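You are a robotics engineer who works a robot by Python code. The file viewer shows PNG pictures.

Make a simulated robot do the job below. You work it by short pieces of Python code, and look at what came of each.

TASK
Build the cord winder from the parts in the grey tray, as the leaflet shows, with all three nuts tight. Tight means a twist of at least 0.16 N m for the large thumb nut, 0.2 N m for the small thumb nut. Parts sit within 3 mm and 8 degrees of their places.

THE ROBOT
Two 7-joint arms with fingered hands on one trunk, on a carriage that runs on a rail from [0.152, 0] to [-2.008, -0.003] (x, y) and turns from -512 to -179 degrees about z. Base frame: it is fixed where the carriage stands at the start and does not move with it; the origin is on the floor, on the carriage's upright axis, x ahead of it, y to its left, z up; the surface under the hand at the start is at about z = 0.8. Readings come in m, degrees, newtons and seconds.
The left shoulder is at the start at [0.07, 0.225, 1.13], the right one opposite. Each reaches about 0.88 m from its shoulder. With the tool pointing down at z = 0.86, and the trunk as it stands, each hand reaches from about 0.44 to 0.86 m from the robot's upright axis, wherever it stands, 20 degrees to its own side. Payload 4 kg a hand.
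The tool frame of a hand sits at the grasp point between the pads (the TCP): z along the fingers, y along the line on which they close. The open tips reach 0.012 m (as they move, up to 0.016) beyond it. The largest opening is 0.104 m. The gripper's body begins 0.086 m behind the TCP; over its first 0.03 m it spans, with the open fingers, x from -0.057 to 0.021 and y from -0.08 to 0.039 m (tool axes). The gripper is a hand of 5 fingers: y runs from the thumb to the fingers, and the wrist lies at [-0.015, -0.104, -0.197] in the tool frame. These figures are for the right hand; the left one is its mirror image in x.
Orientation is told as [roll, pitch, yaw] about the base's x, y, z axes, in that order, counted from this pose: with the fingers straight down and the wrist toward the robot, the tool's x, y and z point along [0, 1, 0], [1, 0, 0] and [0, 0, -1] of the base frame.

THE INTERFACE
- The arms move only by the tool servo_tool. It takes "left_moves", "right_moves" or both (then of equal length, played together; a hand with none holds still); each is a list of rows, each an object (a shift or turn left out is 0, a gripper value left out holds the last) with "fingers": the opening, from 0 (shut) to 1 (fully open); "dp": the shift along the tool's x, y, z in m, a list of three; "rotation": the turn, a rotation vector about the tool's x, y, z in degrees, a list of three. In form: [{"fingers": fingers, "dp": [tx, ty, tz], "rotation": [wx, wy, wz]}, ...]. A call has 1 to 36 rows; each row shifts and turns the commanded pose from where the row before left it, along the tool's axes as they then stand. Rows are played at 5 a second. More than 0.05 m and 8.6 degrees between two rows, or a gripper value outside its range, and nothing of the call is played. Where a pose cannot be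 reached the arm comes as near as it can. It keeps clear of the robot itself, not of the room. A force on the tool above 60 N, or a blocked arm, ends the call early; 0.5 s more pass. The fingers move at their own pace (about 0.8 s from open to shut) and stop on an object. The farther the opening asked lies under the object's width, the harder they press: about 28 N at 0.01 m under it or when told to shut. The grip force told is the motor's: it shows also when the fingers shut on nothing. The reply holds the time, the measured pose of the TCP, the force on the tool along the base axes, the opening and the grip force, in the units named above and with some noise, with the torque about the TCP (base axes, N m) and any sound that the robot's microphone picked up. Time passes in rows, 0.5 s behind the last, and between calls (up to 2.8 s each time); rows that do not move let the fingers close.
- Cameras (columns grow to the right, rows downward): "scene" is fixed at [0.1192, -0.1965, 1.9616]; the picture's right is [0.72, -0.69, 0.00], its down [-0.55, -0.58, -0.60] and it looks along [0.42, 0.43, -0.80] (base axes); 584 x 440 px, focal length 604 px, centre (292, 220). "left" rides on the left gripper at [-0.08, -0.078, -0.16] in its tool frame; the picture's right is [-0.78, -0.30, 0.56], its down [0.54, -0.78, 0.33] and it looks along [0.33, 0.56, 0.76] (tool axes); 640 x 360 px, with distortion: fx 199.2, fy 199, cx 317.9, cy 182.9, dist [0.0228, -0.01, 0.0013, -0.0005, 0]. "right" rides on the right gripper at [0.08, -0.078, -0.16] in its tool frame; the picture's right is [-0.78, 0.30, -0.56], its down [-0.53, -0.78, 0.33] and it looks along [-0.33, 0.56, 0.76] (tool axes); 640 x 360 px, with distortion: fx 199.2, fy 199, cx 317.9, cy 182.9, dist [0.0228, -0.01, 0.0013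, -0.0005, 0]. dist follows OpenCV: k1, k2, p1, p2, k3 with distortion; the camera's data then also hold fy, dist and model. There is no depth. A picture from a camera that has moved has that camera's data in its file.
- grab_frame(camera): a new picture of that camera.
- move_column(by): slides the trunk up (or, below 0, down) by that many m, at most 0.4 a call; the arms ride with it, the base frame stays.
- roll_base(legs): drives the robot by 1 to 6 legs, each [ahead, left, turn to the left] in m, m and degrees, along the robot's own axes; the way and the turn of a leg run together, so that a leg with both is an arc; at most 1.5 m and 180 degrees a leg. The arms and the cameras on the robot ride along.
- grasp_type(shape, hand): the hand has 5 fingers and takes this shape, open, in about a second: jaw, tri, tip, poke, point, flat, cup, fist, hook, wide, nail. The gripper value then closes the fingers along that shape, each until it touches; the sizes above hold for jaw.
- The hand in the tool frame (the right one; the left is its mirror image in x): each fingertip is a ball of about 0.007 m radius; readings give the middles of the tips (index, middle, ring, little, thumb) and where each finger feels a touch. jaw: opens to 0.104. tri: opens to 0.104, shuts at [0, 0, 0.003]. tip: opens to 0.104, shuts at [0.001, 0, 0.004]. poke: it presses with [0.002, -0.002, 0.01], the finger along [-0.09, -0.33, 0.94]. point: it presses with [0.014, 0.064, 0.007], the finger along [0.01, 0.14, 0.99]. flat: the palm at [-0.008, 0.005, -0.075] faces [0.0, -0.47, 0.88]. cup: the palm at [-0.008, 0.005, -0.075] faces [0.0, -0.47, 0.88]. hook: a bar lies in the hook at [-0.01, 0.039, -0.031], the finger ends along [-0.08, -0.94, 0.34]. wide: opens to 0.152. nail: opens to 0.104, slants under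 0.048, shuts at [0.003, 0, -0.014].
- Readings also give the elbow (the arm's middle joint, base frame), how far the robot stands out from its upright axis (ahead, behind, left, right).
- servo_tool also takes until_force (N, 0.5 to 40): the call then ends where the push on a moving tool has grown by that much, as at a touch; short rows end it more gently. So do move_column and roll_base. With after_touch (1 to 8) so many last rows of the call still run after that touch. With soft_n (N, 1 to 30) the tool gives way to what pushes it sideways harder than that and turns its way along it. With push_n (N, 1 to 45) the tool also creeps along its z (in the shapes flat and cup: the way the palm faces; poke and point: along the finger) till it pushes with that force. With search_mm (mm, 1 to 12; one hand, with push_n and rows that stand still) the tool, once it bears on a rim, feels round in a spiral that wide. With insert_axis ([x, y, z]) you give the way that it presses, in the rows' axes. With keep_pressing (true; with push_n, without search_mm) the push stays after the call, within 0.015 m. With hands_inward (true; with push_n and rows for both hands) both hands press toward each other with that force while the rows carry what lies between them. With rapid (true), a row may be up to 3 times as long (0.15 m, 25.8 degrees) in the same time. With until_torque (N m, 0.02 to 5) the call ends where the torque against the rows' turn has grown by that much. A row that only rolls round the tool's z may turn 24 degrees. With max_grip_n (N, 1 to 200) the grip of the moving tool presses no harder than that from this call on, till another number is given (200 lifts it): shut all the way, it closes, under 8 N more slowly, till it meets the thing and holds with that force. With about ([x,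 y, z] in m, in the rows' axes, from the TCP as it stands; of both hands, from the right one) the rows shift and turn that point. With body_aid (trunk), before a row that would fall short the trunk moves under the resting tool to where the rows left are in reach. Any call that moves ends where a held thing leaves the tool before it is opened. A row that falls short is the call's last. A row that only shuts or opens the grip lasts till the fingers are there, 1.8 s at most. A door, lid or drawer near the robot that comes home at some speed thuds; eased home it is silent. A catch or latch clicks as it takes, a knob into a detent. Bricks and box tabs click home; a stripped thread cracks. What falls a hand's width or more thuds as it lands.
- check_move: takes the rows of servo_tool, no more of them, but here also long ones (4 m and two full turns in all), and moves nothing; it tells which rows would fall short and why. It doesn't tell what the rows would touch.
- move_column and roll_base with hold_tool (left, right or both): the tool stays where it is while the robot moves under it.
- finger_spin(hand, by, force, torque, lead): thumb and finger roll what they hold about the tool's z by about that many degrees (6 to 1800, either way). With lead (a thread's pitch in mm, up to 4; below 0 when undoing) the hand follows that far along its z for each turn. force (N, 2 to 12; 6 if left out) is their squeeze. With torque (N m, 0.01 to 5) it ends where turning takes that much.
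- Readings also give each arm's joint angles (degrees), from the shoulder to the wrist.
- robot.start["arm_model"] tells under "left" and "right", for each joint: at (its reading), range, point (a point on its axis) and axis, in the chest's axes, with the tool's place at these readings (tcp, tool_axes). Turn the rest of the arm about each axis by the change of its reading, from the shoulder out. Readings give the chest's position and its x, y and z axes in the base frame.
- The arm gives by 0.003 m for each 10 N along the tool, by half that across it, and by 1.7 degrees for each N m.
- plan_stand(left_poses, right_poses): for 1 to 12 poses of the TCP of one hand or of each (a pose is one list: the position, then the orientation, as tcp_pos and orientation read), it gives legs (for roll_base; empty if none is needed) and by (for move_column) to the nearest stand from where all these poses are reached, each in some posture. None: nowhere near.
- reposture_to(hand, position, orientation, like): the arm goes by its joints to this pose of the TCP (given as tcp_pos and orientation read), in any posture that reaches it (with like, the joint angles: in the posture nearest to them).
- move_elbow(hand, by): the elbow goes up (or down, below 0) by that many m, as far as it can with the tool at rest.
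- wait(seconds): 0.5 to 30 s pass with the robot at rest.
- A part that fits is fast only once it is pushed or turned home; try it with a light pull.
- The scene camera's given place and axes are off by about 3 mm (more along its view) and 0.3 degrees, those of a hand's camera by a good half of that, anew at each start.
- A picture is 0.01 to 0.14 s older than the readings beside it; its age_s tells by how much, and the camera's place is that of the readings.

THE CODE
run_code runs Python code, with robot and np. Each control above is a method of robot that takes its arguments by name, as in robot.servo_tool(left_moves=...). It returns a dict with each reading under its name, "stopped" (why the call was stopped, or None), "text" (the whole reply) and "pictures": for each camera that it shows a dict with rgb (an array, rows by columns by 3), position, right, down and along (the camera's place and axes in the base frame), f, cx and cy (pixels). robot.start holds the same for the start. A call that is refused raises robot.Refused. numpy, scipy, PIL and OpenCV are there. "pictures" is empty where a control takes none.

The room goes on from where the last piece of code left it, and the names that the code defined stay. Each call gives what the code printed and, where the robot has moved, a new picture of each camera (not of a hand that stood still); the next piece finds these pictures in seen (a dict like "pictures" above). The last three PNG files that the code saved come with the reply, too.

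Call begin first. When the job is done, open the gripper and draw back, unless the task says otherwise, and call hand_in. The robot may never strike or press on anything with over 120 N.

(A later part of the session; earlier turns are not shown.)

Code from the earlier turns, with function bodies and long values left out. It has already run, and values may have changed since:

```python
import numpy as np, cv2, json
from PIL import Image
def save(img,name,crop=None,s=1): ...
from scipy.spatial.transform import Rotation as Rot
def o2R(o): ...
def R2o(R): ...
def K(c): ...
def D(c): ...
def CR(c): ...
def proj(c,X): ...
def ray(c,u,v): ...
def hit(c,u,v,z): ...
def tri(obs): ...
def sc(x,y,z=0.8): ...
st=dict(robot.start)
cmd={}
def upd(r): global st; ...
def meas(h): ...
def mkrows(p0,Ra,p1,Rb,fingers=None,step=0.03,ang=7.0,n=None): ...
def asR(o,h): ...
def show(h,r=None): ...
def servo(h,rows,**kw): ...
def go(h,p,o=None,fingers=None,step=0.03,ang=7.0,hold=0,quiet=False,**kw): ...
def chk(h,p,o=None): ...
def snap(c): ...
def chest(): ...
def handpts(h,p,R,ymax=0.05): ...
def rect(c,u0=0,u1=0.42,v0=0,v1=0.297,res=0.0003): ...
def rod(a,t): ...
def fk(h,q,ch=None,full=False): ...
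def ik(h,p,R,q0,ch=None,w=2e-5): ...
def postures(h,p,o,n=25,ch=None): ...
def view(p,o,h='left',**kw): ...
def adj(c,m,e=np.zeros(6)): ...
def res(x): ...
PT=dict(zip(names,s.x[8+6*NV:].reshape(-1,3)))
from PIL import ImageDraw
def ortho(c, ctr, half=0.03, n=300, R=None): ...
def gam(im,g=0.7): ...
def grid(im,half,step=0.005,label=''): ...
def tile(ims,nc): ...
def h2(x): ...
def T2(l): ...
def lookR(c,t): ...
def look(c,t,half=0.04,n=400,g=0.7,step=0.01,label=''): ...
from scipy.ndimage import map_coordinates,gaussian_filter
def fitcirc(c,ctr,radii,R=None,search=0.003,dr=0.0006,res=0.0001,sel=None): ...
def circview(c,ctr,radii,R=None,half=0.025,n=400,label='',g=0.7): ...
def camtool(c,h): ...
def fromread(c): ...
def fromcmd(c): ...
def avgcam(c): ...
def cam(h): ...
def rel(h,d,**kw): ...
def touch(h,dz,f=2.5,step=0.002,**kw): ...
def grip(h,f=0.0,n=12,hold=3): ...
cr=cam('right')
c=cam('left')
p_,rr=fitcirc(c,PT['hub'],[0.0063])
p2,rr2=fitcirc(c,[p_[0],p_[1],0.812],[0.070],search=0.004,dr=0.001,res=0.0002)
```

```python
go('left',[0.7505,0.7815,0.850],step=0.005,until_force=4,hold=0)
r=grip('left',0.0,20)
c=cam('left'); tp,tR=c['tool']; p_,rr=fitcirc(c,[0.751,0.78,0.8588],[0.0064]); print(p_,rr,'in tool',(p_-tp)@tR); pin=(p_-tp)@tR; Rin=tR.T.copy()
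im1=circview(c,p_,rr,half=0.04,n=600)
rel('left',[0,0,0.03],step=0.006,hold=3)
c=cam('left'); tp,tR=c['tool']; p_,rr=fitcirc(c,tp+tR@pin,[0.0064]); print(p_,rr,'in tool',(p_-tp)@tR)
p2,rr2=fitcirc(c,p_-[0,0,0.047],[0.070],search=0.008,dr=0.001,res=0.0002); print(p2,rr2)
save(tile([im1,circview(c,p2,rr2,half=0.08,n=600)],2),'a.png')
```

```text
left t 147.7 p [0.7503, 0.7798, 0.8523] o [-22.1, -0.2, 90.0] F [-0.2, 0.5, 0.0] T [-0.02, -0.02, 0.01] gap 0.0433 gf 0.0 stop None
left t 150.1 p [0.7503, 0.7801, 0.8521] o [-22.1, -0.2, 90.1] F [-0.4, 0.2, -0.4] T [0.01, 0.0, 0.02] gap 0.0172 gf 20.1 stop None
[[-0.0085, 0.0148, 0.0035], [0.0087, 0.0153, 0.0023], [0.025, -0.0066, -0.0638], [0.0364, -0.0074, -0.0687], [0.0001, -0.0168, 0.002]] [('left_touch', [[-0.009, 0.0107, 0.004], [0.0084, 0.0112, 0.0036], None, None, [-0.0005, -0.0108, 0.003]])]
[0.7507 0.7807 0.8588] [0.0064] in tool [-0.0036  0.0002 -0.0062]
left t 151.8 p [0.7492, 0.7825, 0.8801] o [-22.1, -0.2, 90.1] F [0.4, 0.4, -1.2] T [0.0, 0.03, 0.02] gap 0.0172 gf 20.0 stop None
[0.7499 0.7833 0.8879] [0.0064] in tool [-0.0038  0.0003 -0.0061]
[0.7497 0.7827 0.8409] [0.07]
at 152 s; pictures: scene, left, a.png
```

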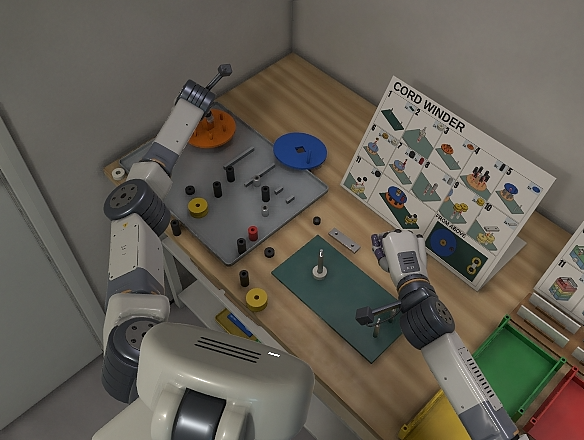

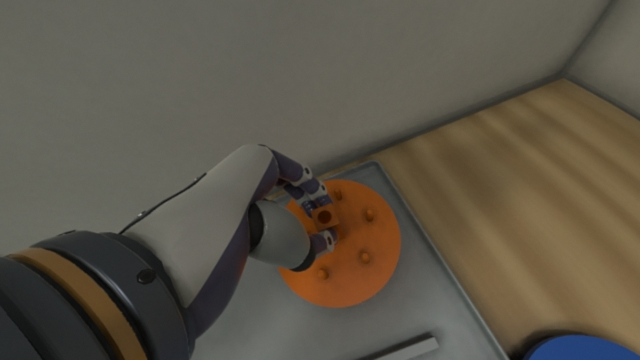

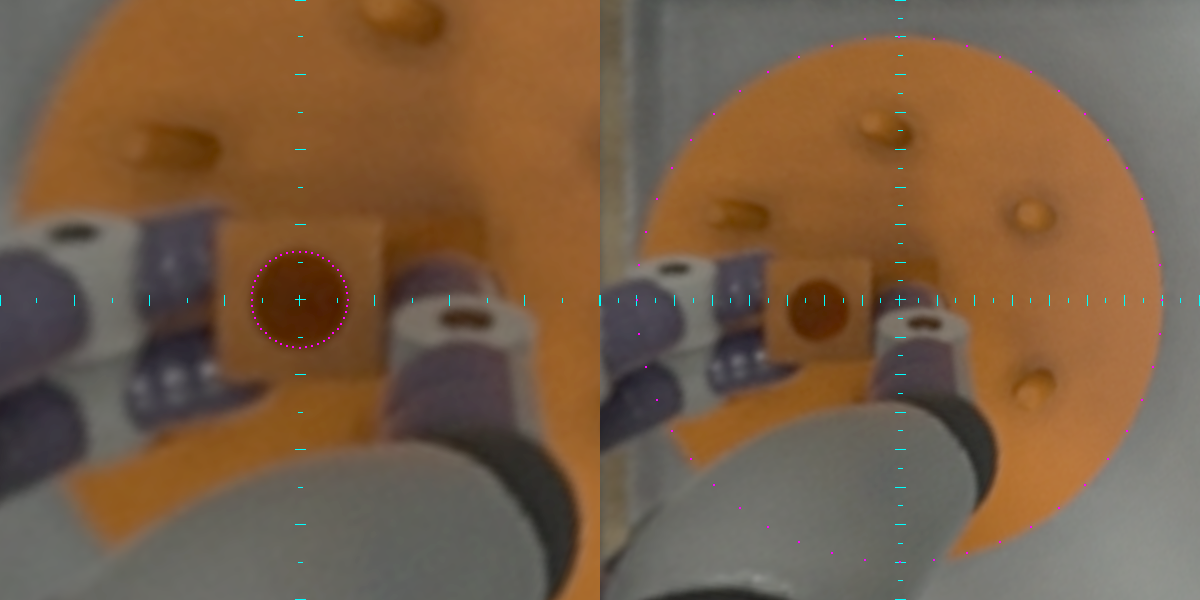

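```python
pin=(p_-tp)@tR
go('right',[0.72,0.13,0.965],[0,-45,55])
go('left',[0.73,0.74,0.96],[-22,0,85],step=0.02)
go('left',[0.68,0.50,0.99],[-22,0,35],step=0.02,ang=5)
Ro=o2R([-22,0,0]); POST=np.array([0.6543,0.2775,0.9068])
go('left',np.r_[POST[:2]-(Ro@pin)[:2],0.99],Ro,step=0.02,ang=5)
rel('left',[0,0,-0.022],step=0.008,hold=3); print(st['left_joint angles'])
c=cam('left'); tp,tR=c['tool']; p_,rr=fitcirc(c,tp+tR@pin,[0.0064]); print(p_,rr,'in tool',(p_-tp)@tR)
p2,rr2=fitcirc(c,p_-[0,0,0.047],[0.070],search=0.008,dr=0.001,res=0.0002); print(p2,rr2)
cr=cam('right'); print(cr['position'])
save(tile([circview(c,p2,rr2,half=0.1,n=600),look(cr,[0.654,0.2775,0.90],0.09,600)],2),'a.png')
```

```text
right t 152.7 p [0.7201, 0.1329, 0.9647] o [0.3, -45.0, 54.6] F [1.0, 0.2, -0.4] T [0.04, -0.01, -0.02] gap 0.0 gf 0.0 stop None
left t 154.1 p [0.7293, 0.7392, 0.9619] o [-21.9, -0.5, 85.1] F [-0.4, 0.0, -1.3] T [-0.01, -0.02, -0.01] gap 0.0172 gf 19.5 stop None
left t 157.1 p [0.68, 0.4992, 0.9914] o [-22.0, -0.4, 35.3] F [0.8, -0.3, -1.2] T [0.01, 0.0, -0.03] gap 0.0165 gf 19.9 stop None
left t 160.0 p [0.6533, 0.2802, 0.9884] o [-21.8, 0.0, 0.2] F [-0.2, -0.8, -1.2] T [0.02, -0.01, -0.02] gap 0.0165 gf 19.6 stop None
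left t 161.2 p [0.6541, 0.2794, 0.9658] o [-21.8, 0.1, 0.2] F [0.1, 0.0, -0.6] T [-0.02, 0.01, 0.01] gap 0.0165 gf 20.3 stop None
[55.8, 76.6, -48.6, 119.5, 76.6, -59.6, 49.4]
[0.6544 0.2778 0.9734] [0.0062] in tool [-0.0039  0.0001 -0.0061]
[0.6532 0.2786 0.9264] [0.07]
[0.5578 0.0419 1.0237]
at 161 s; pictures: scene, right, left, a.png
```

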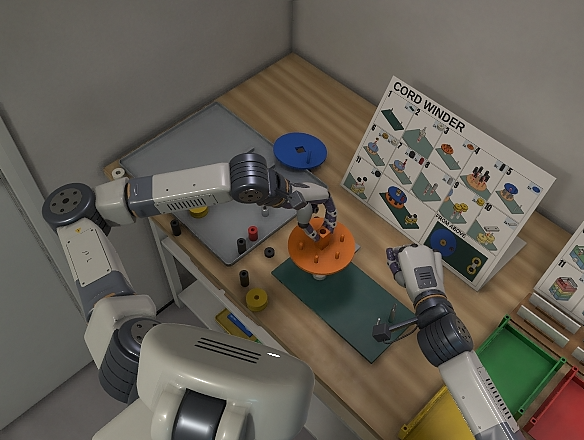

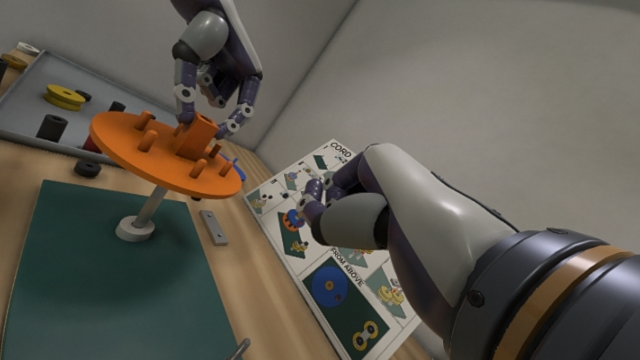

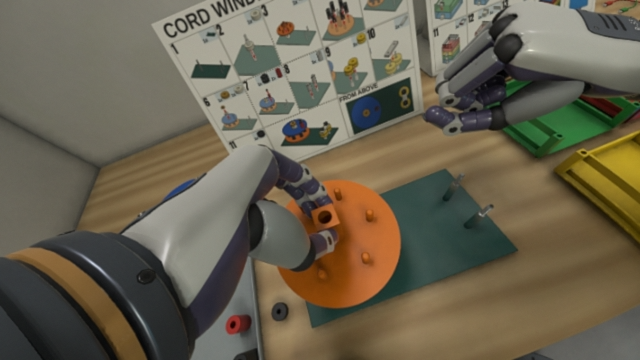

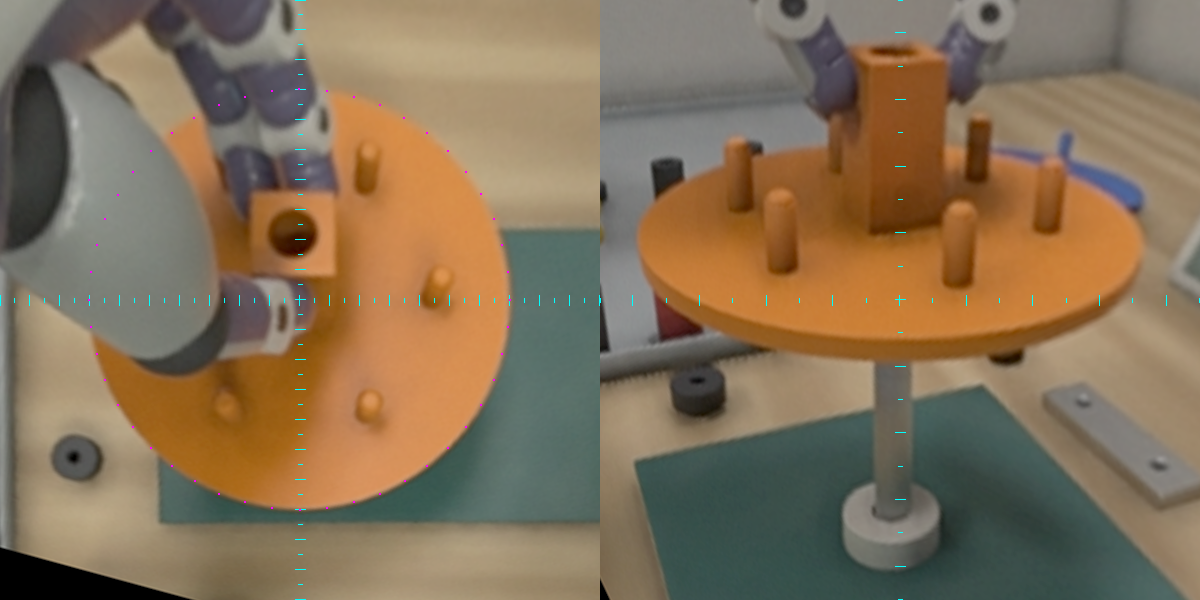

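```python
def rot_about(h,pt_tool,rv_deg,newpt=None,**kw):
    p0,Ra=cmd[h]; w=p0+Ra@pt_tool if newpt is None else np.array(newpt); Rb=Rot.from_rotvec(rv_deg,degrees=True).as_matrix()@Ra
    return go(h,w-Rb@pt_tool,Rb,**kw)
ax=p_-p2; ax/=np.linalg.norm(ax); rv=np.degrees(np.cross(ax,[0,0,1])); print(rv)
rot_about('left',pin,rv*0.8)
r=touch('left',0.045,f=4,step=0.003)
c=cam('left'); tp,tR=c['tool']; p_,rr=fitcirc(c,tp+tR@pin,[0.0064]); print(p_,rr,'in tool',(p_-tp)@tR)
p2,rr2=fitcirc(c,p_-[0,0,0.047],[0.070],search=0.008,dr=0.001,res=0.0002); print(p2,rr2)
cr=cam('right')
save(tile([circview(c,p2,rr2,half=0.1,n=600),look(cr,[0.654,0.2775,0.88],0.09,600)],2),'a.png')
```

```text
[-0.9748 -1.4622  0.    ]
left t 162.0 p [0.6543, 0.2797, 0.9663] o [-22.3, -1.2, 0.1] F [0.4, 0.4, -0.8] T [0.0, -0.04, -0.03] gap 0.0165 gf 19.9 stop None
left t 165.3 p [0.6547, 0.2799, 0.9211] o [-22.4, -1.2, 0.1] F [0.7, 0.4, -0.9] T [0.02, 0.01, 0.04] gap 0.0163 gf 19.8 stop None
[0.6536 0.2791 0.9286] [0.0064] in tool [-0.0034 -0.0003 -0.0063]
[0.6546 0.2789 0.8816] [0.0704]
at 165 s; pictures: scene, left, a.png
```

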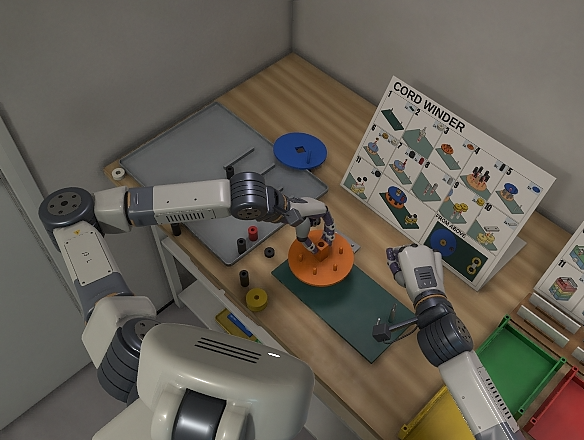

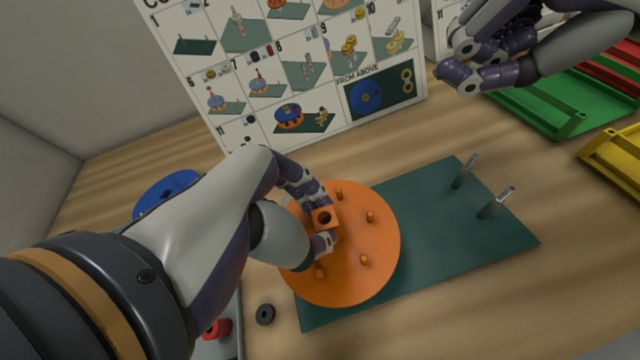

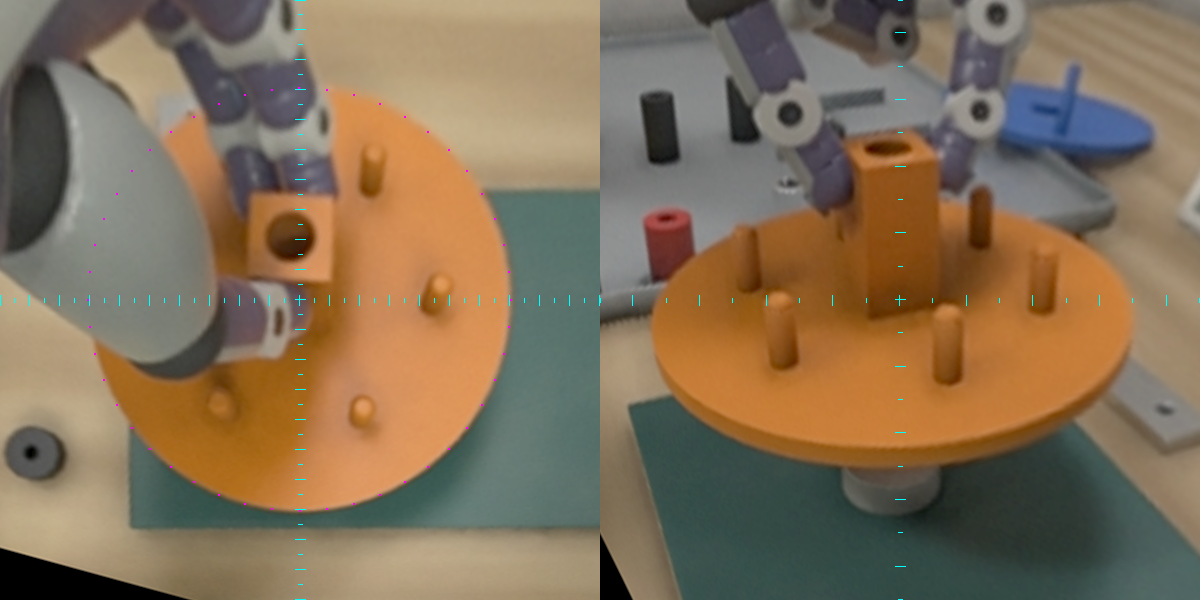

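```python
r=touch('left',0.058,f=4,step=0.003)
c=cam('left'); tp,tR=c['tool']; p_,rr=fitcirc(c,tp+tR@pin,[0.0064]); print(p_,rr,'in tool',(p_-tp)@tR)
cr=cam('right')
save(tile([circview(c,p_,rr,half=0.05,n=600),look(cr,[0.654,0.2775,0.86],0.09,600)],2),'a.png')
```

```text
left t 169.3 p [0.6538, 0.2783, 0.8754] o [-22.4, -1.2, 0.1] F [1.3, 0.8, -2.0] T [0.04, -0.01, 0.04] gap 0.0164 gf 20.1 stop stopped in row 18 (left hand): the force on the tool changed by as much as was asked; the commanded pose now lies on the row's line, as far along as the tool got
[0.654  0.2778 0.8821] [0.007] in tool [-0.0036  0.0005 -0.0062]
at 169 s; pictures: scene, left, a.png
```

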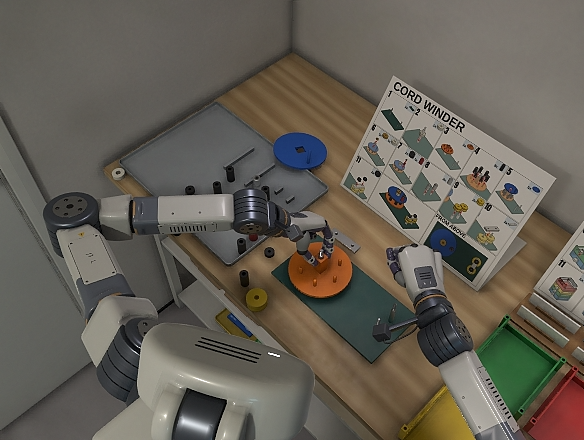

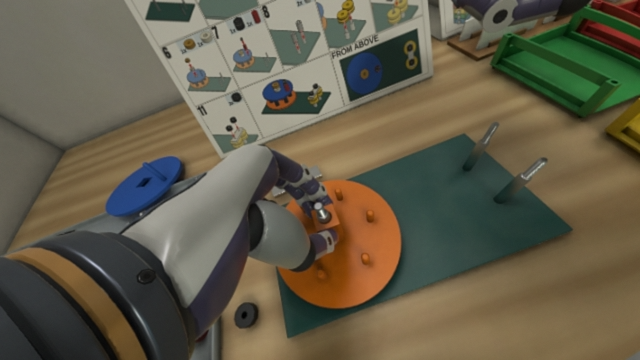

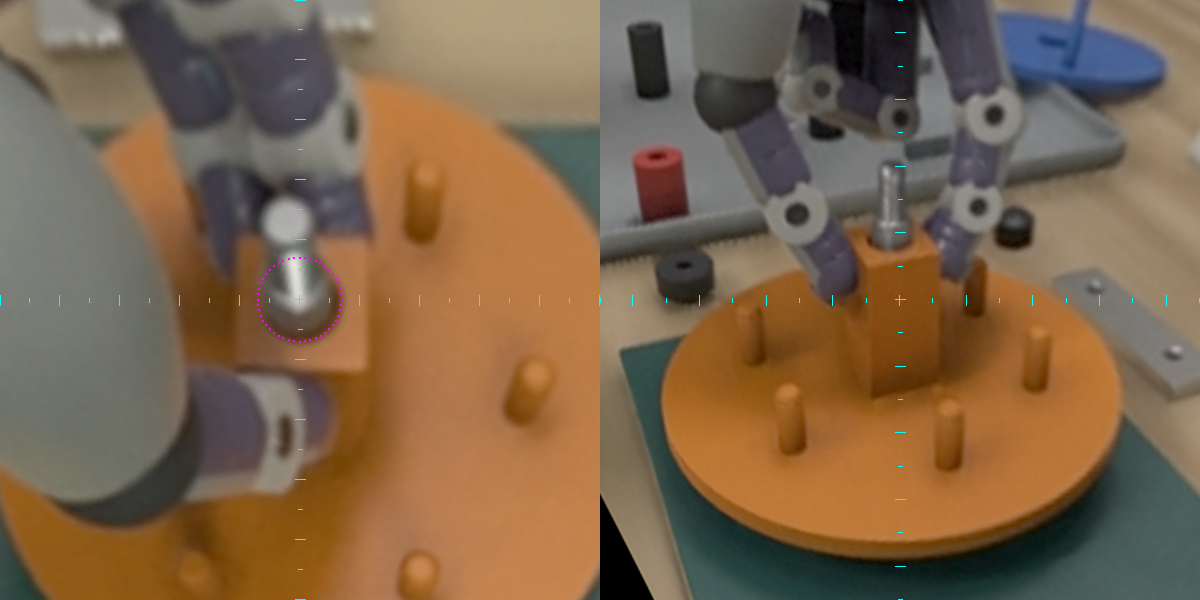

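```python
r=servo('left',[{'fingers':0.4}]+[{}]*3); show('left'); print([l for l in r['text'].split('\n') if 'sound' in l or 'hear' in l])
cr=cam('right'); im2=look(cr,[0.654,0.2775,0.86],0.09,600)
rel('left',[0,0,0.065],step=0.015,hold=2); CH=[cam('left')]
go('left',[0.66,0.34,0.95],[0,0,0],hold=3); CH.append(cam('left'))
go('left',[0.62,0.36,0.94],[0,0,45],hold=3); CH.append(cam('left'))
for z in (0.824,0.829,0.834):
    for c in CH: print(z,fitcirc(c,[0.6543,0.2775,z],[0.070],search=0.006,dr=0.002,res=0.0002))
save(tile([circview(CH[1],[0.6543,0.2775,0.829],[0.07],half=0.08,n=600),im2],2),'a.png')
```

```text
left t 171.1 p [0.6525, 0.2797, 0.874] o [-22.4, -1.4, 0.2] F [0.2, 0.4, 1.1] T [-0.01, 0.01, 0.01] gap 0.0417 gf 0.0 stop None
[]
left t 172.6 p [0.6529, 0.2773, 0.9417] o [-22.3, -1.4, 0.2] F [-0.7, 0.5, 0.0] T [-0.03, 0.0, 0.0] gap 0.0417 gf 0.1 stop None
left t 174.1 p [0.6587, 0.3395, 0.9517] o [-0.1, 0.0, -0.1] F [0.3, -0.2, -0.5] T [0.05, -0.01, -0.01] gap 0.0417 gf 0.1 stop None
left t 176.2 p [0.619, 0.3595, 0.9401] o [-0.2, -0.2, 45.1] F [-0.1, -0.9, 0.0] T [0.01, 0.02, -0.03] gap 0.0417 gf 0.1 stop None
0.824 (array([0.6557, 0.2783, 0.824 ]), [0.0718])
0.824 (array([0.6555, 0.2779, 0.824 ]), [0.072])
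0.824 (array([0.6533, 0.2769, 0.824 ]), [0.072])
0.829 (array([0.6543, 0.2781, 0.829 ]), [0.0706])
0.829 (array([0.6543, 0.2777, 0.829 ]), [0.0708])
0.829 (array([0.6527, 0.2763, 0.829 ]), [0.0706])
0.834 (array([0.6531, 0.2779, 0.834 ]), [0.0696])
0.834 (array([0.6531, 0.2773, 0.834 ]), [0.0696])
0.834 (array([0.6521, 0.2759, 0.834 ]), [0.0694])
at 176 s; pictures: scene, left, a.png
```

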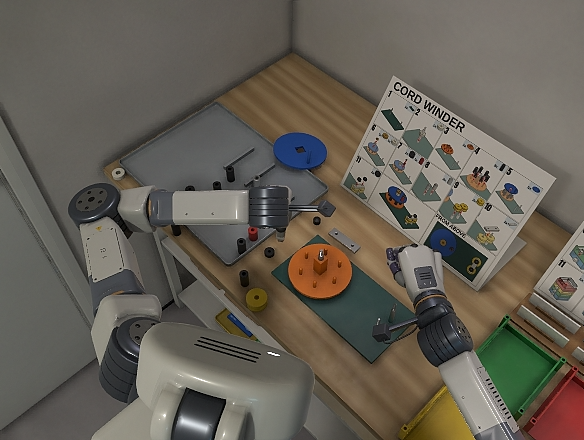

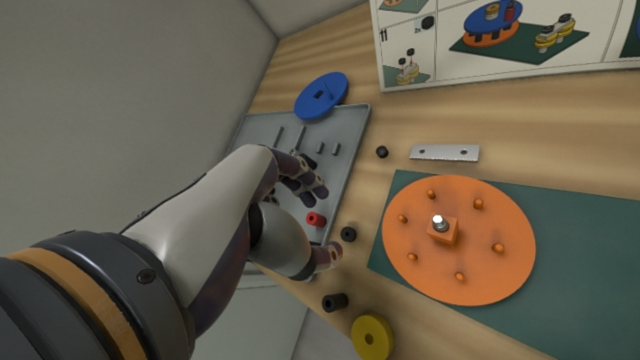

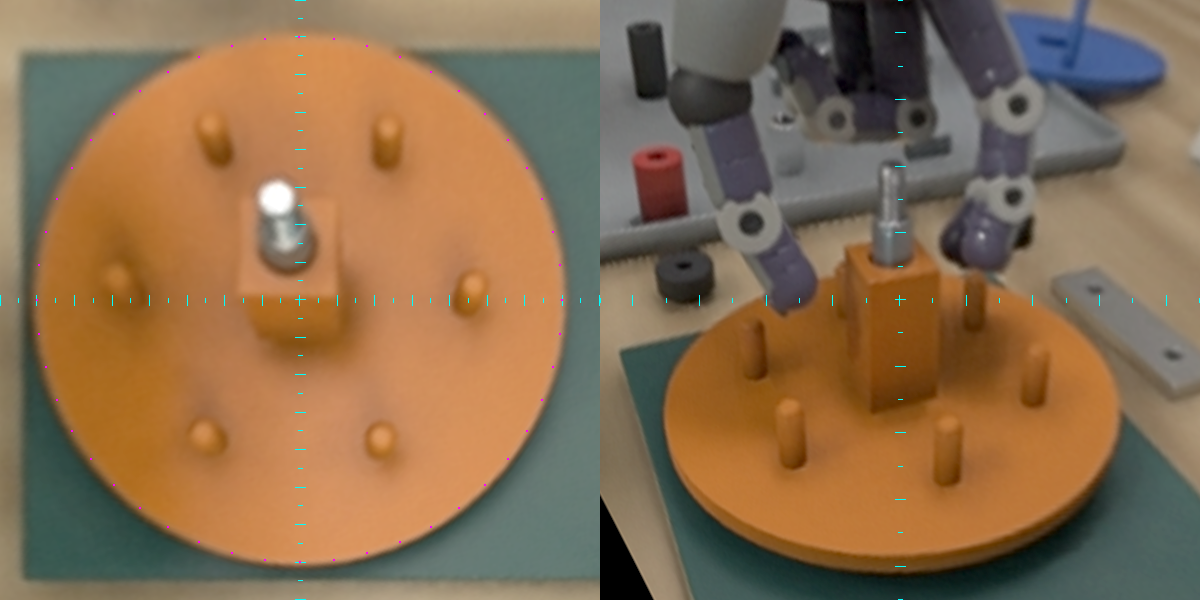

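```python
def pegfit(c,z=0.830,ctr=None):
    # angle of the peg pattern: rank correlation of local contrast along the pegs' axes
    ctr=POST[:2] if ctr is None else ctr
    g=np.sqrt(c['rgb'].astype(float)); G=np.hypot(*[np.linalg.norm(gaussian_filter(g,(0.6,0.6,0),order=o),axis=-1) for o in((1,0,0),(0,1,0))])
    th=np.arange(0,60,0.25); S=[]
    for t in th:
        a=np.radians(t+60*np.arange(6)); s_=0
        for ai in a:
            b=np.r_[ctr+0.045*np.array([np.cos(ai),np.sin(ai)]),z]; v=b-c['position']; n=np.array([-v[1],v[0],0]); n/=np.linalg.norm(n)
            pts=[b+[0,0,h]+sg*0.004*n for h in(0.0,0.005,0.01,0.015) for sg in(-1,1)]
            uv=proj(c,pts); s_+=np.minimum(map_coordinates(G,[uv[:,1],uv[:,0]],order=1),0.6).mean()
        S.append(s_)
    return th[np.argmax(gaussian_filter(np.array(S),2,mode='wrap'))]
print([pegfit(c) for c in CH])
def above(h,xy,o,z=0.95,**kw):
    p0=cmd[h][0]
    if p0[2]<z-0.005: go(h,[p0[0],p0[1],z],quiet=True,step=0.02)
    return go(h,[xy[0],xy[1],z],o,quiet=True,**kw)
def locate(h,n,radii,half=0.03,search=0.004):
    c=cam(h); p_,rr=fitcirc(c,PT[n],radii,search=search); print(n,'seen',p_,rr,'shift',((p_-PT[n])*1000).round(1),'tool-cmd',((c['tool'][0]-cmd[h][0])*1000).round(1))
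    return p_,circview(c,p_,rr,half=half,label=n),c
def inhand(h,pin,radii,half=0.03,search=0.003):
    c=cam(h); tp,tR=c['tool']; p_,rr=fitcirc(c,tp+tR@pin,radii,search=search); q=(p_-tp)@tR; print('in hand',p_,rr,'tool',q)
    return q,circview(c,p_,rr,half=half,label='held'),c
def pick(n,radii,yaw,depth,openw,force=12,h='left',lift=0.03,o=None,hover=0.022,off=(0,0,0),zsafe=0.95):
    o=[0,0,yaw] if o is None else o; R=o2R(o)
    above(h,PT[n],o,z=zsafe,fingers=openw/0.104)
    go(h,PT[n]+[0,0,hover],o,hold=3,step=0.02,quiet=True)
    p_,im0,c=locate(h,n,radii); e=c['tool'][0]-cmd[h][0]
    r=go(h,p_-[0,0,depth]-R@np.array(off)-0.7*e,step=0.005,until_force=4,quiet=True)
    if r['stopped']: save(im0,'a.png'); raise RuntimeError('touch on the way down')
    grip(h,0.0,force)
    c=cam(h); tp,tR=c['tool']; pin=(p_-tp)@tR
    pin,im1,c=inhand(h,pin,radii)
    rel(h,[0,0,lift],step=0.008,hold=2)
    pin,im2,c=inhand(h,pin,radii)
    return pin,[im0,im1,im2]
SLV=[0.0043,0.0098]
pin,ims=pick('s2',SLV,45,0.005,0.036); save(tile(ims,3),'a.png')
```

```text
[np.float64(28.25), np.float64(27.75), np.float64(28.5)]
s2 seen [0.6395 0.6128 0.8475] [0.0041, 0.0098] shift [ 0.1 -1.4  0. ] tool-cmd [-0.9 -1.3 -0.7]
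left t 184.4 p [0.6387, 0.6138, 0.8431] o [-0.2, -0.2, 44.9] F [2.0, 0.4, -0.2] T [0.01, 0.02, 0.02] gap 0.0104 gf 12.2 stop None
[[-0.009, 0.0129, 0.0042], [0.0077, 0.0111, 0.0037], [0.025, -0.0071, -0.0614], [0.0359, -0.007, -0.0683], [-0.0006, -0.0136, 0.0034]] [('left_touch', [[-0.0068, 0.0107, 0.0039], [0.0049, 0.0079, 0.0044], None, None, [-0.0001, -0.0077, 0.0023]])]
in hand [0.6396 0.6146 0.8475] [0.0041, 0.0098] tool [ 0.0002  0.0014 -0.0042]
left t 185.8 p [0.6397, 0.6145, 0.8725] o [-0.2, -0.2, 44.9] F [1.0, -0.7, 0.4] T [0.0, -0.03, -0.01] gap 0.0095 gf 12.1 stop None
in hand [0.6399 0.6154 0.8767] [0.0041, 0.0096] tool [ 0.0003  0.0013 -0.0042]
at 186 s; pictures: scene, left, a.png
```

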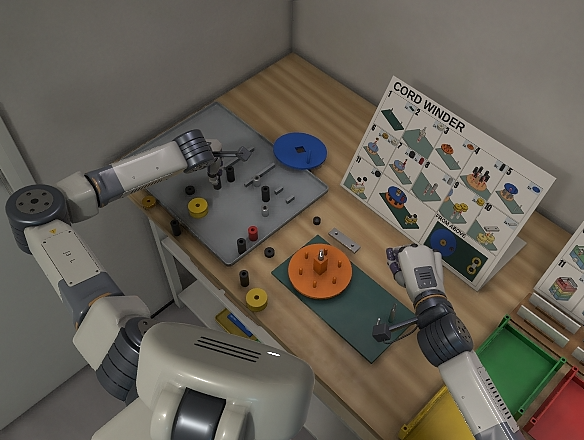

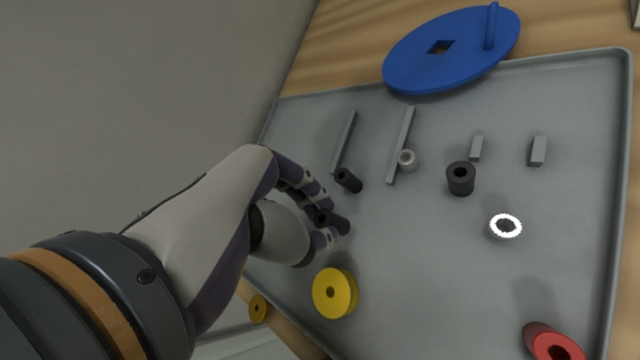

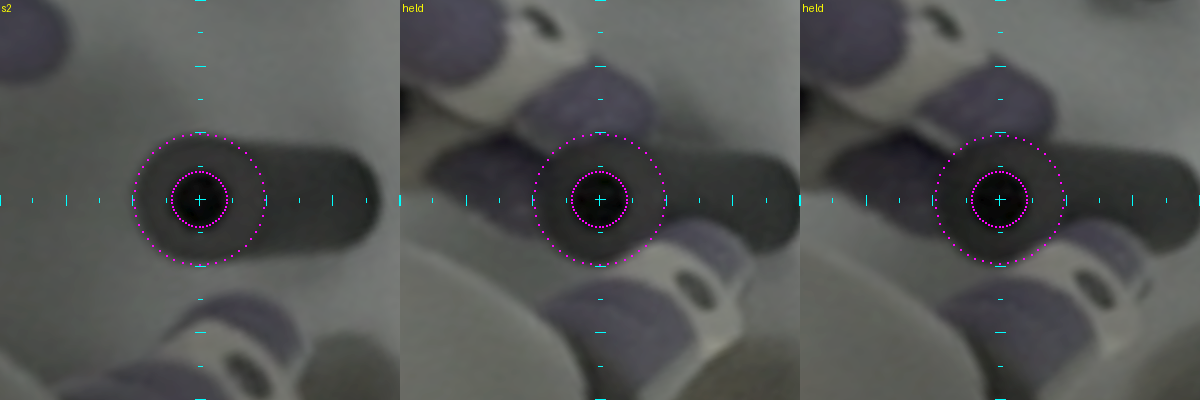

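```python
def botfit(c,top,H,r,search=0.004):
    v=c['position']-top; a=np.degrees(np.arctan2(v[1],v[0]))
    return fitcirc(c,np.array(top)-[0,0,H],[r],search=search,dr=0.0,sel=lambda t:np.abs((t-a+180)%360-180)<95)[0]
def pegpos(th,z=0.85): return np.r_[POST[:2]+0.045*np.array([np.cos(np.radians(th)),np.sin(np.radians(th))]),z]
def vline(im,c,t,half,pts,col=(255,0,255)):
    R=lookR(c,t); n=im.shape[0]; im=Image.fromarray(im); d=ImageDraw.Draw(im)
    for X in pts:
        v=np.array(X)-c['position']; X2=c['position']+v*((np.array(t)-c['position'])@R[:,2])/(v@R[:,2]); q=(X2-t)@R
        x=(n-1)/2-q[1]*n/2/half;y=(n-1)/2-q[0]*n/2/half; d.rectangle([x-.7,y-.7,x+.7,y+.7],fill=col)
    return np.array(im)
TH=148.2; Ro=o2R([0,0,45])
above('left',pegpos(TH)[:2]-(Ro@pin)[:2],Ro,z=0.96)
go('left',np.r_[pegpos(TH)[:2]-(Ro@pin)[:2],0.902],Ro,step=0.015,hold=3)
pin,im,c=inhand('left',pin,SLV); top=c['tool'][0]+c['tool'][1]@pin; bot=botfit(c,top,0.041,0.0098); print('top',top,'bot',bot,'peg',pegpos(TH),pegfit(c))
cr=cam('right')
save(tile([circview(c,bot,[0.0098],half=0.05,n=600),look(cr,pegpos(TH,0.865),0.05,600)],2),'a.png')
```

```text
left t 191.5 p [0.6145, 0.3004, 0.9037] o [-0.1, 0.0, 44.9] F [0.5, -0.5, 0.1] T [-0.01, 0.02, 0.02] gap 0.0095 gf 12.3 stop None
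in hand [0.6159 0.3004 0.9071] [0.0043, 0.0094] tool [ 0.      0.0013 -0.0042]
top [0.6159 0.3004 0.9071] bot [0.615  0.3003 0.8661] peg [0.6161 0.3012 0.85  ] 29.75
at 192 s; pictures: scene, left, a.png
```

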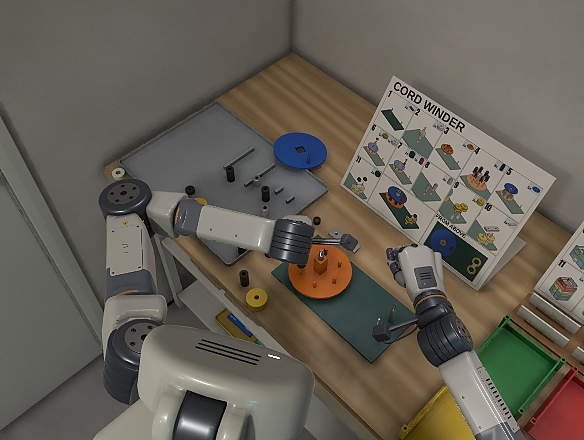

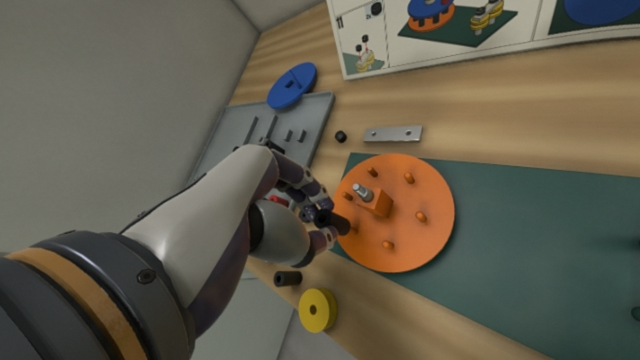

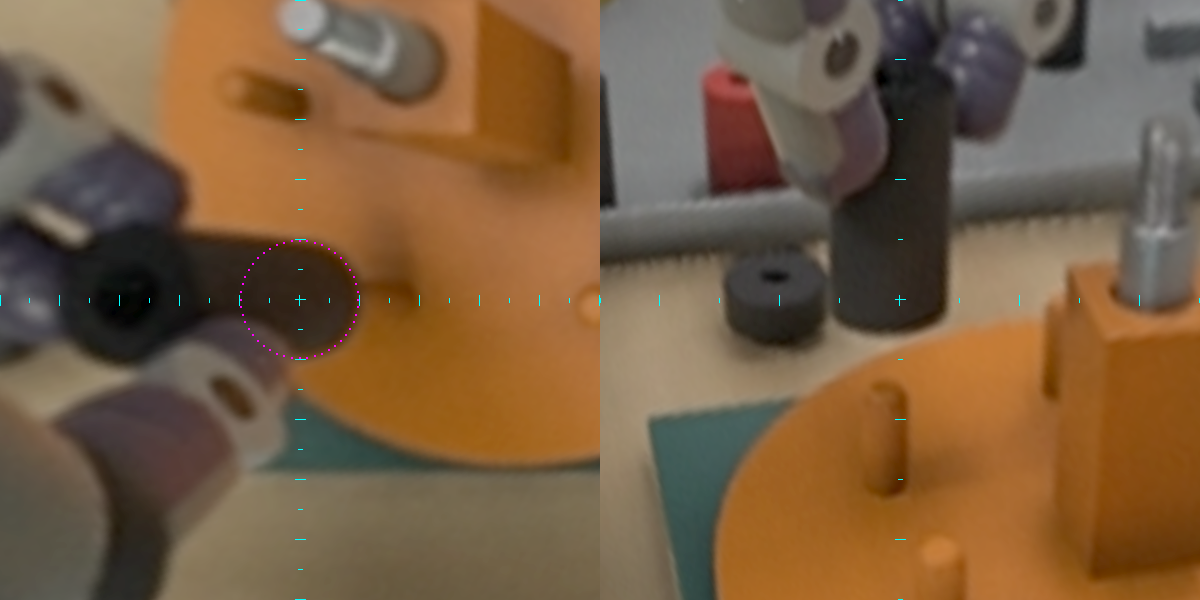

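```python
rel('left',[0,0.0004,-0.008],quiet=True)
r=touch('left',0.033,f=4,step=0.002)
q,im,c=inhand('left',pin,SLV,half=0.05)
cr=cam('right')
save(tile([im,look(cr,pegpos(TH,0.855),0.05,400)],2),'a.png',s=1.5)
```

```text
left t 196.3 p [0.6148, 0.2987, 0.8659] o [-0.1, 0.0, 44.8] F [0.2, -0.8, 0.7] T [-0.01, -0.02, 0.01] gap 0.0101 gf 12.2 stop stopped in row 17 (left hand): the force on the tool changed by as much as was asked; the commanded pose now lies on the row's line, as far along as the tool got
in hand [0.6155 0.3001 0.8701] [0.0041, 0.0096] tool [ 0.0003  0.0012 -0.0042]
at 196 s; pictures: scene, left, a.png
```

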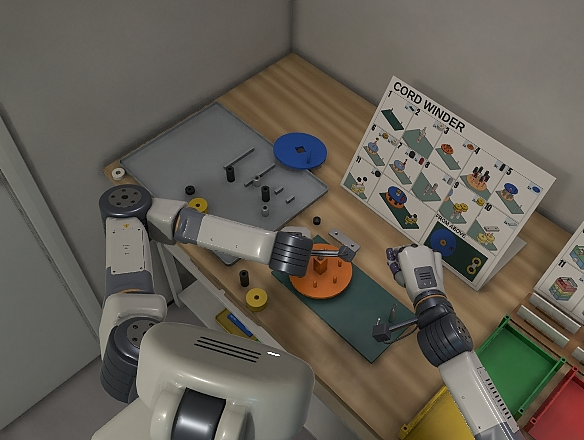

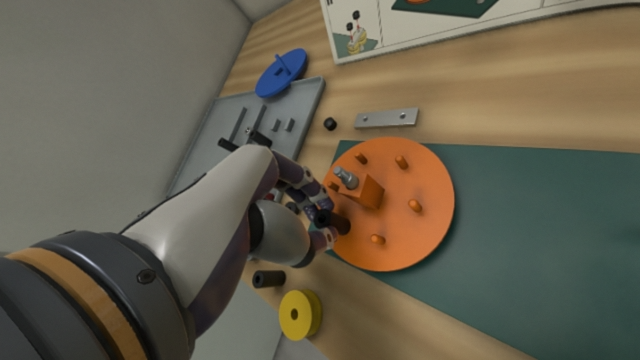

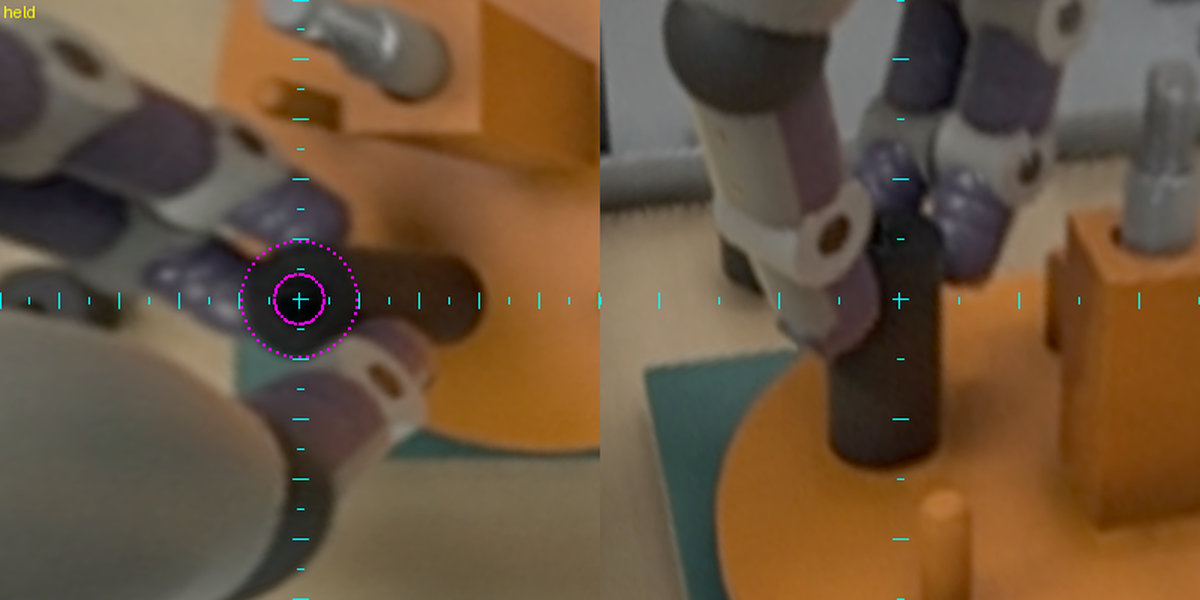

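```python
def arc(h,ctr,dth,dyaw,pin,n=10,dz=0.0,**kw):
    p0,Ra=cmd[h]; w0=p0+Ra@pin; rows=[]; pp,RR=p0,Ra; c3=np.r_[ctr[:2],w0[2]]
    for i in range(1,n+1):
        s_=i/n; w=c3+Rot.from_euler('z',dth*s_,degrees=True).apply(w0-c3)+[0,0,dz*min(1,3*s_)]; Rb=Rot.from_euler('z',dyaw*s_,degrees=True).as_matrix()@Ra; pn=w-Rb@pin
        rows+=mkrows(pp,RR,pn,Rb,n=1); pp,RR=pn,Rb
    r=servo(h,rows,**kw); cmd[h]=meas(h) if r['stopped'] else (pp,RR); show(h,r); return r
def release(h,w,up=0.05):
    r=servo(h,[{'fingers':w/0.104}]+[{}]*2); rel(h,[0,0,up],step=0.012,hold=2,quiet=True); return r
r=arc('left',POST,-60,-35,pin,dz=0.001,until_force=6)
release('left',0.032,0.06)
c=cam('left'); print(pegfit(c)); cr=cam('right')
save(tile([circview(c,[0.6543,0.2775,0.83],[0.07],half=0.08,n=600),look(cr,[0.654,0.2775,0.85],0.08,600)],2),'a.png')
```

```text
left t 199.4 p [0.6514, 0.3228, 0.8658] o [-0.2, 0.1, 10.1] F [0.8, -2.0, 0.5] T [-0.05, 0.0, 0.03] gap 0.01 gf 11.7 stop None
32.25
at 202 s; pictures: scene, left, a.png
```

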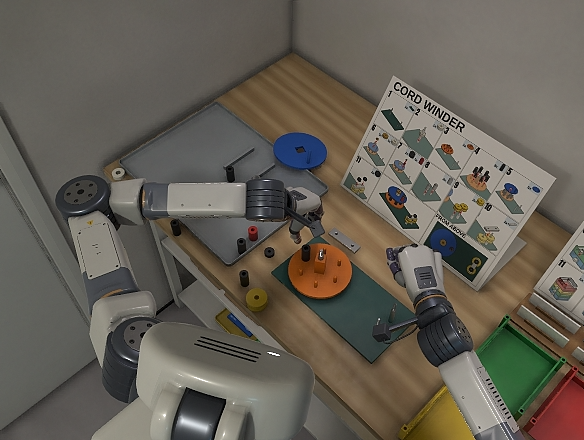

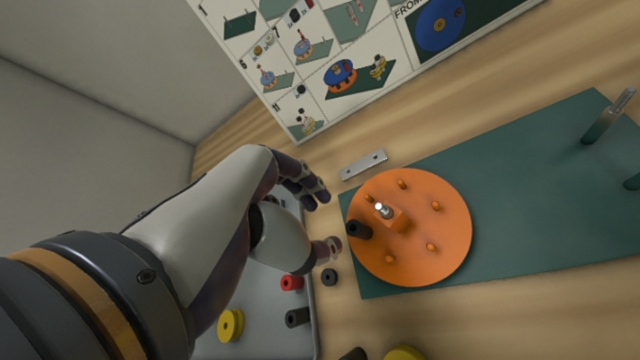

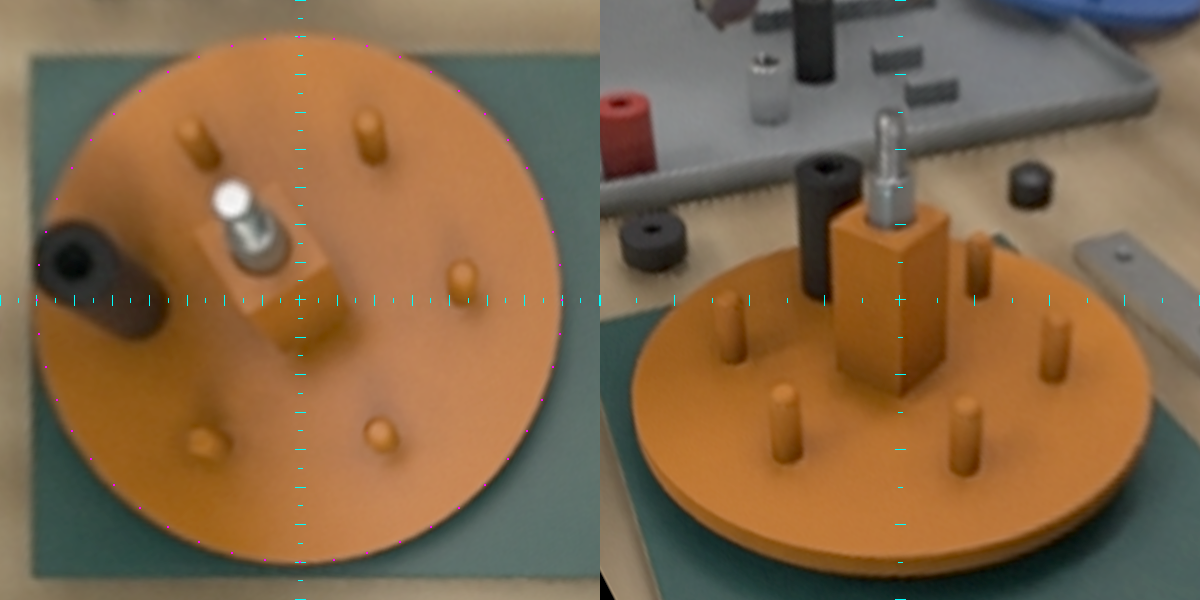

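```python
def hover_sleeve(pin,th0,yaw=45):
    Ro=o2R([0,0,yaw])
    above('left',pegpos(th0)[:2]-(Ro@pin)[:2],Ro,z=0.96)
    go('left',np.r_[pegpos(th0)[:2]-(Ro@pin)[:2],0.9055+pin[2]],Ro,step=0.015,hold=3,quiet=True)
    return check_sleeve(pin,th0)
def check_sleeve(pin,th0):
    pin,im,c=inhand('left',pin,SLV); top=c['tool'][0]+c['tool'][1]@pin; bot=botfit(c,top,0.041,0.0098)
    ctr,rr=fitcirc(c,np.r_[POST[:2],0.830],[0.0703],search=0.004,dr=0.0008,res=0.0002)
    t=pegfit(c,ctr=ctr[:2]); t=th0+((t-th0+30)%60-30); peg=ctr[:2]+0.045*np.array([np.cos(np.radians(t)),np.sin(np.radians(t))])
    err=peg-bot[:2]; print('top',top,'bot',bot,'ctr',ctr,rr,'th',t,'peg',peg,'ERR mm',(err*1000).round(1))
    cr=cam('right')
    return pin,err,bot,[circview(c,bot,[0.0098],half=0.05),look(cr,pegpos(th0,0.862),0.04,400)]
TH=152.25
pin,ims=pick('s1',SLV,45,0.005,0.036,off=(0,0.001,0))
pin,err,bot,ims2=hover_sleeve(pin,TH); save(tile(ims+ims2,3),'a.png')
```

```text
s1 seen [0.6931 0.6298 0.847 ] [0.0041, 0.0098] shift [-1.1 -0.7  0. ] tool-cmd [-3.   2.4 -1.3]
left t 211.9 p [0.6913, 0.6309, 0.8396] o [-0.4, 0.0, 45.3] F [-0.7, 0.4, 0.7] T [-0.02, 0.01, 0.01] gap 0.0104 gf 8.5 stop None
[[-0.0088, 0.0132, 0.0037], [0.0087, 0.0106, 0.0025], [0.0249, -0.0074, -0.0611], [0.0359, -0.0074, -0.0675], [0.0013, -0.0146, 0.0027]] [('left_touch', [[-0.0057, 0.009, 0.0039], [0.0048, 0.0083, 0.0037], None, None, [0.0012, -0.0085, 0.0034]])]
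in hand [0.6934 0.6317 0.847 ] [0.0043, 0.01] tool [-0.0005  0.0013 -0.007 ]
left t 213.3 p [0.6935, 0.6303, 0.8714] o [-0.4, 0.0, 45.3] F [-0.2, 0.5, 0.3] T [0.04, 0.01, 0.0] gap 0.0103 gf 8.0 stop None
in hand [0.6946 0.6309 0.8783] [0.0041, 0.01] tool [-0.0006  0.0013 -0.007 ]
in hand [0.6147 0.3    0.9031] [0.0043, 0.0096] tool [-0.0008  0.0012 -0.007 ]
top [0.6147 0.3    0.9031] bot [0.6133 0.3013 0.8621] ctr [0.6535 0.2775 0.83  ] [0.0705] th 151.75 peg [0.6139 0.2988] ERR mm [ 0.6 -2.5]
at 219 s; pictures: scene, left, a.png
```

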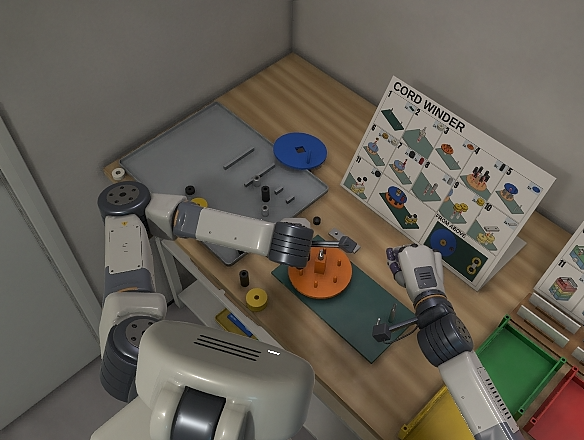

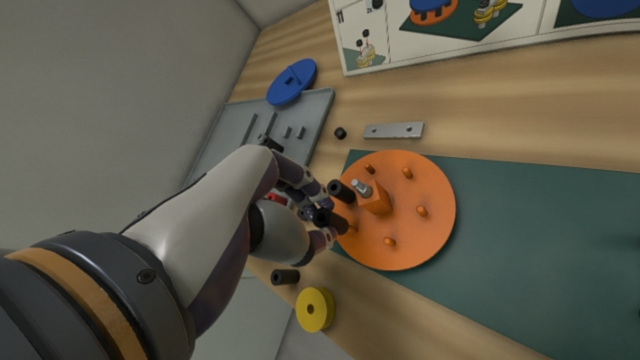

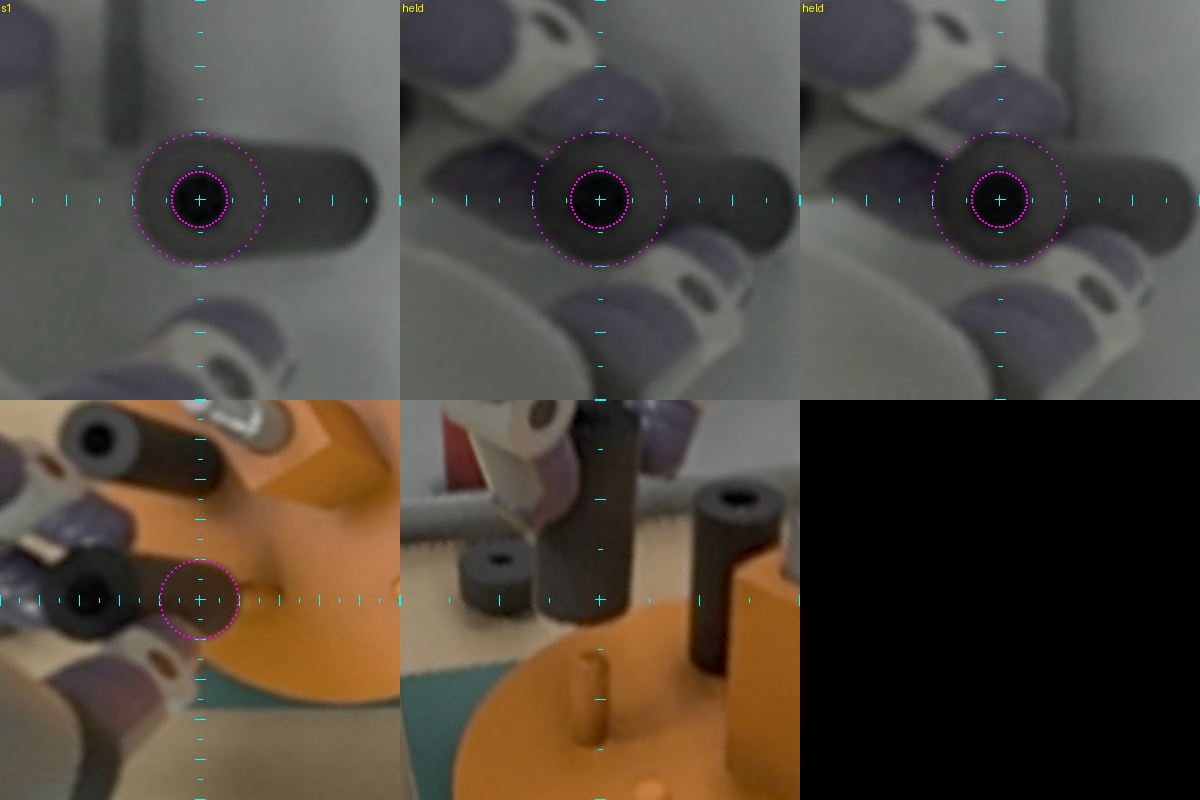

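```python
def seat_sleeve(pin,err,bot,turn=-60):
    rel('left',[err[0],err[1],0.857-bot[2]],quiet=True,hold=1)
    r=touch('left',0.032,f=4,step=0.002)
    q,im,c=inhand('left',pin,SLV,half=0.05); top=c['tool'][0]+c['tool'][1]@q
    ims=[im,look(cam('right'),pegpos(150,0.855),0.05,400)]
    if top[2]>0.8735: print('NOT SEATED',top); return False,ims
    if turn:
        r=arc('left',POST,turn,-35,q,dz=0.001,until_force=6)
    release('left',0.032,0.06)
    c=cam('left'); global TH; t=pegfit(c); TH=150+((t-150+30)%60-30); print('TH',TH)
    ims+=[circview(c,[0.6543,0.2775,0.83],[0.07],half=0.08),look(cam('right'),[0.654,0.2775,0.85],0.08,400)]
    return True,ims
ok,ims=seat_sleeve(pin,np.array([0.0012,-0.0023]),bot); save(tile(ims,2),'a.png')
```

```text
left t 224.0 p [0.6149, 0.2983, 0.8636] o [-0.4, -0.1, 45.4] F [0.2, -0.1, 1.7] T [0.05, 0.01, -0.01] gap 0.0094 gf 11.3 stop stopped in row 16 (left hand): the force on the tool changed by as much as was asked; the commanded pose now lies on the row's line, as far along as the tool got
in hand [0.6158 0.2986 0.8709] [0.0043, 0.0098] tool [-0.0005  0.001  -0.007 ]
left t 226.5 p [0.6513, 0.3219, 0.8644] o [-0.3, -0.2, 10.5] F [0.5, -0.2, 0.1] T [-0.01, -0.01, 0.01] gap 0.0087 gf 8.0 stop None
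TH 154.25
at 230 s; pictures: scene, left, a.png
```

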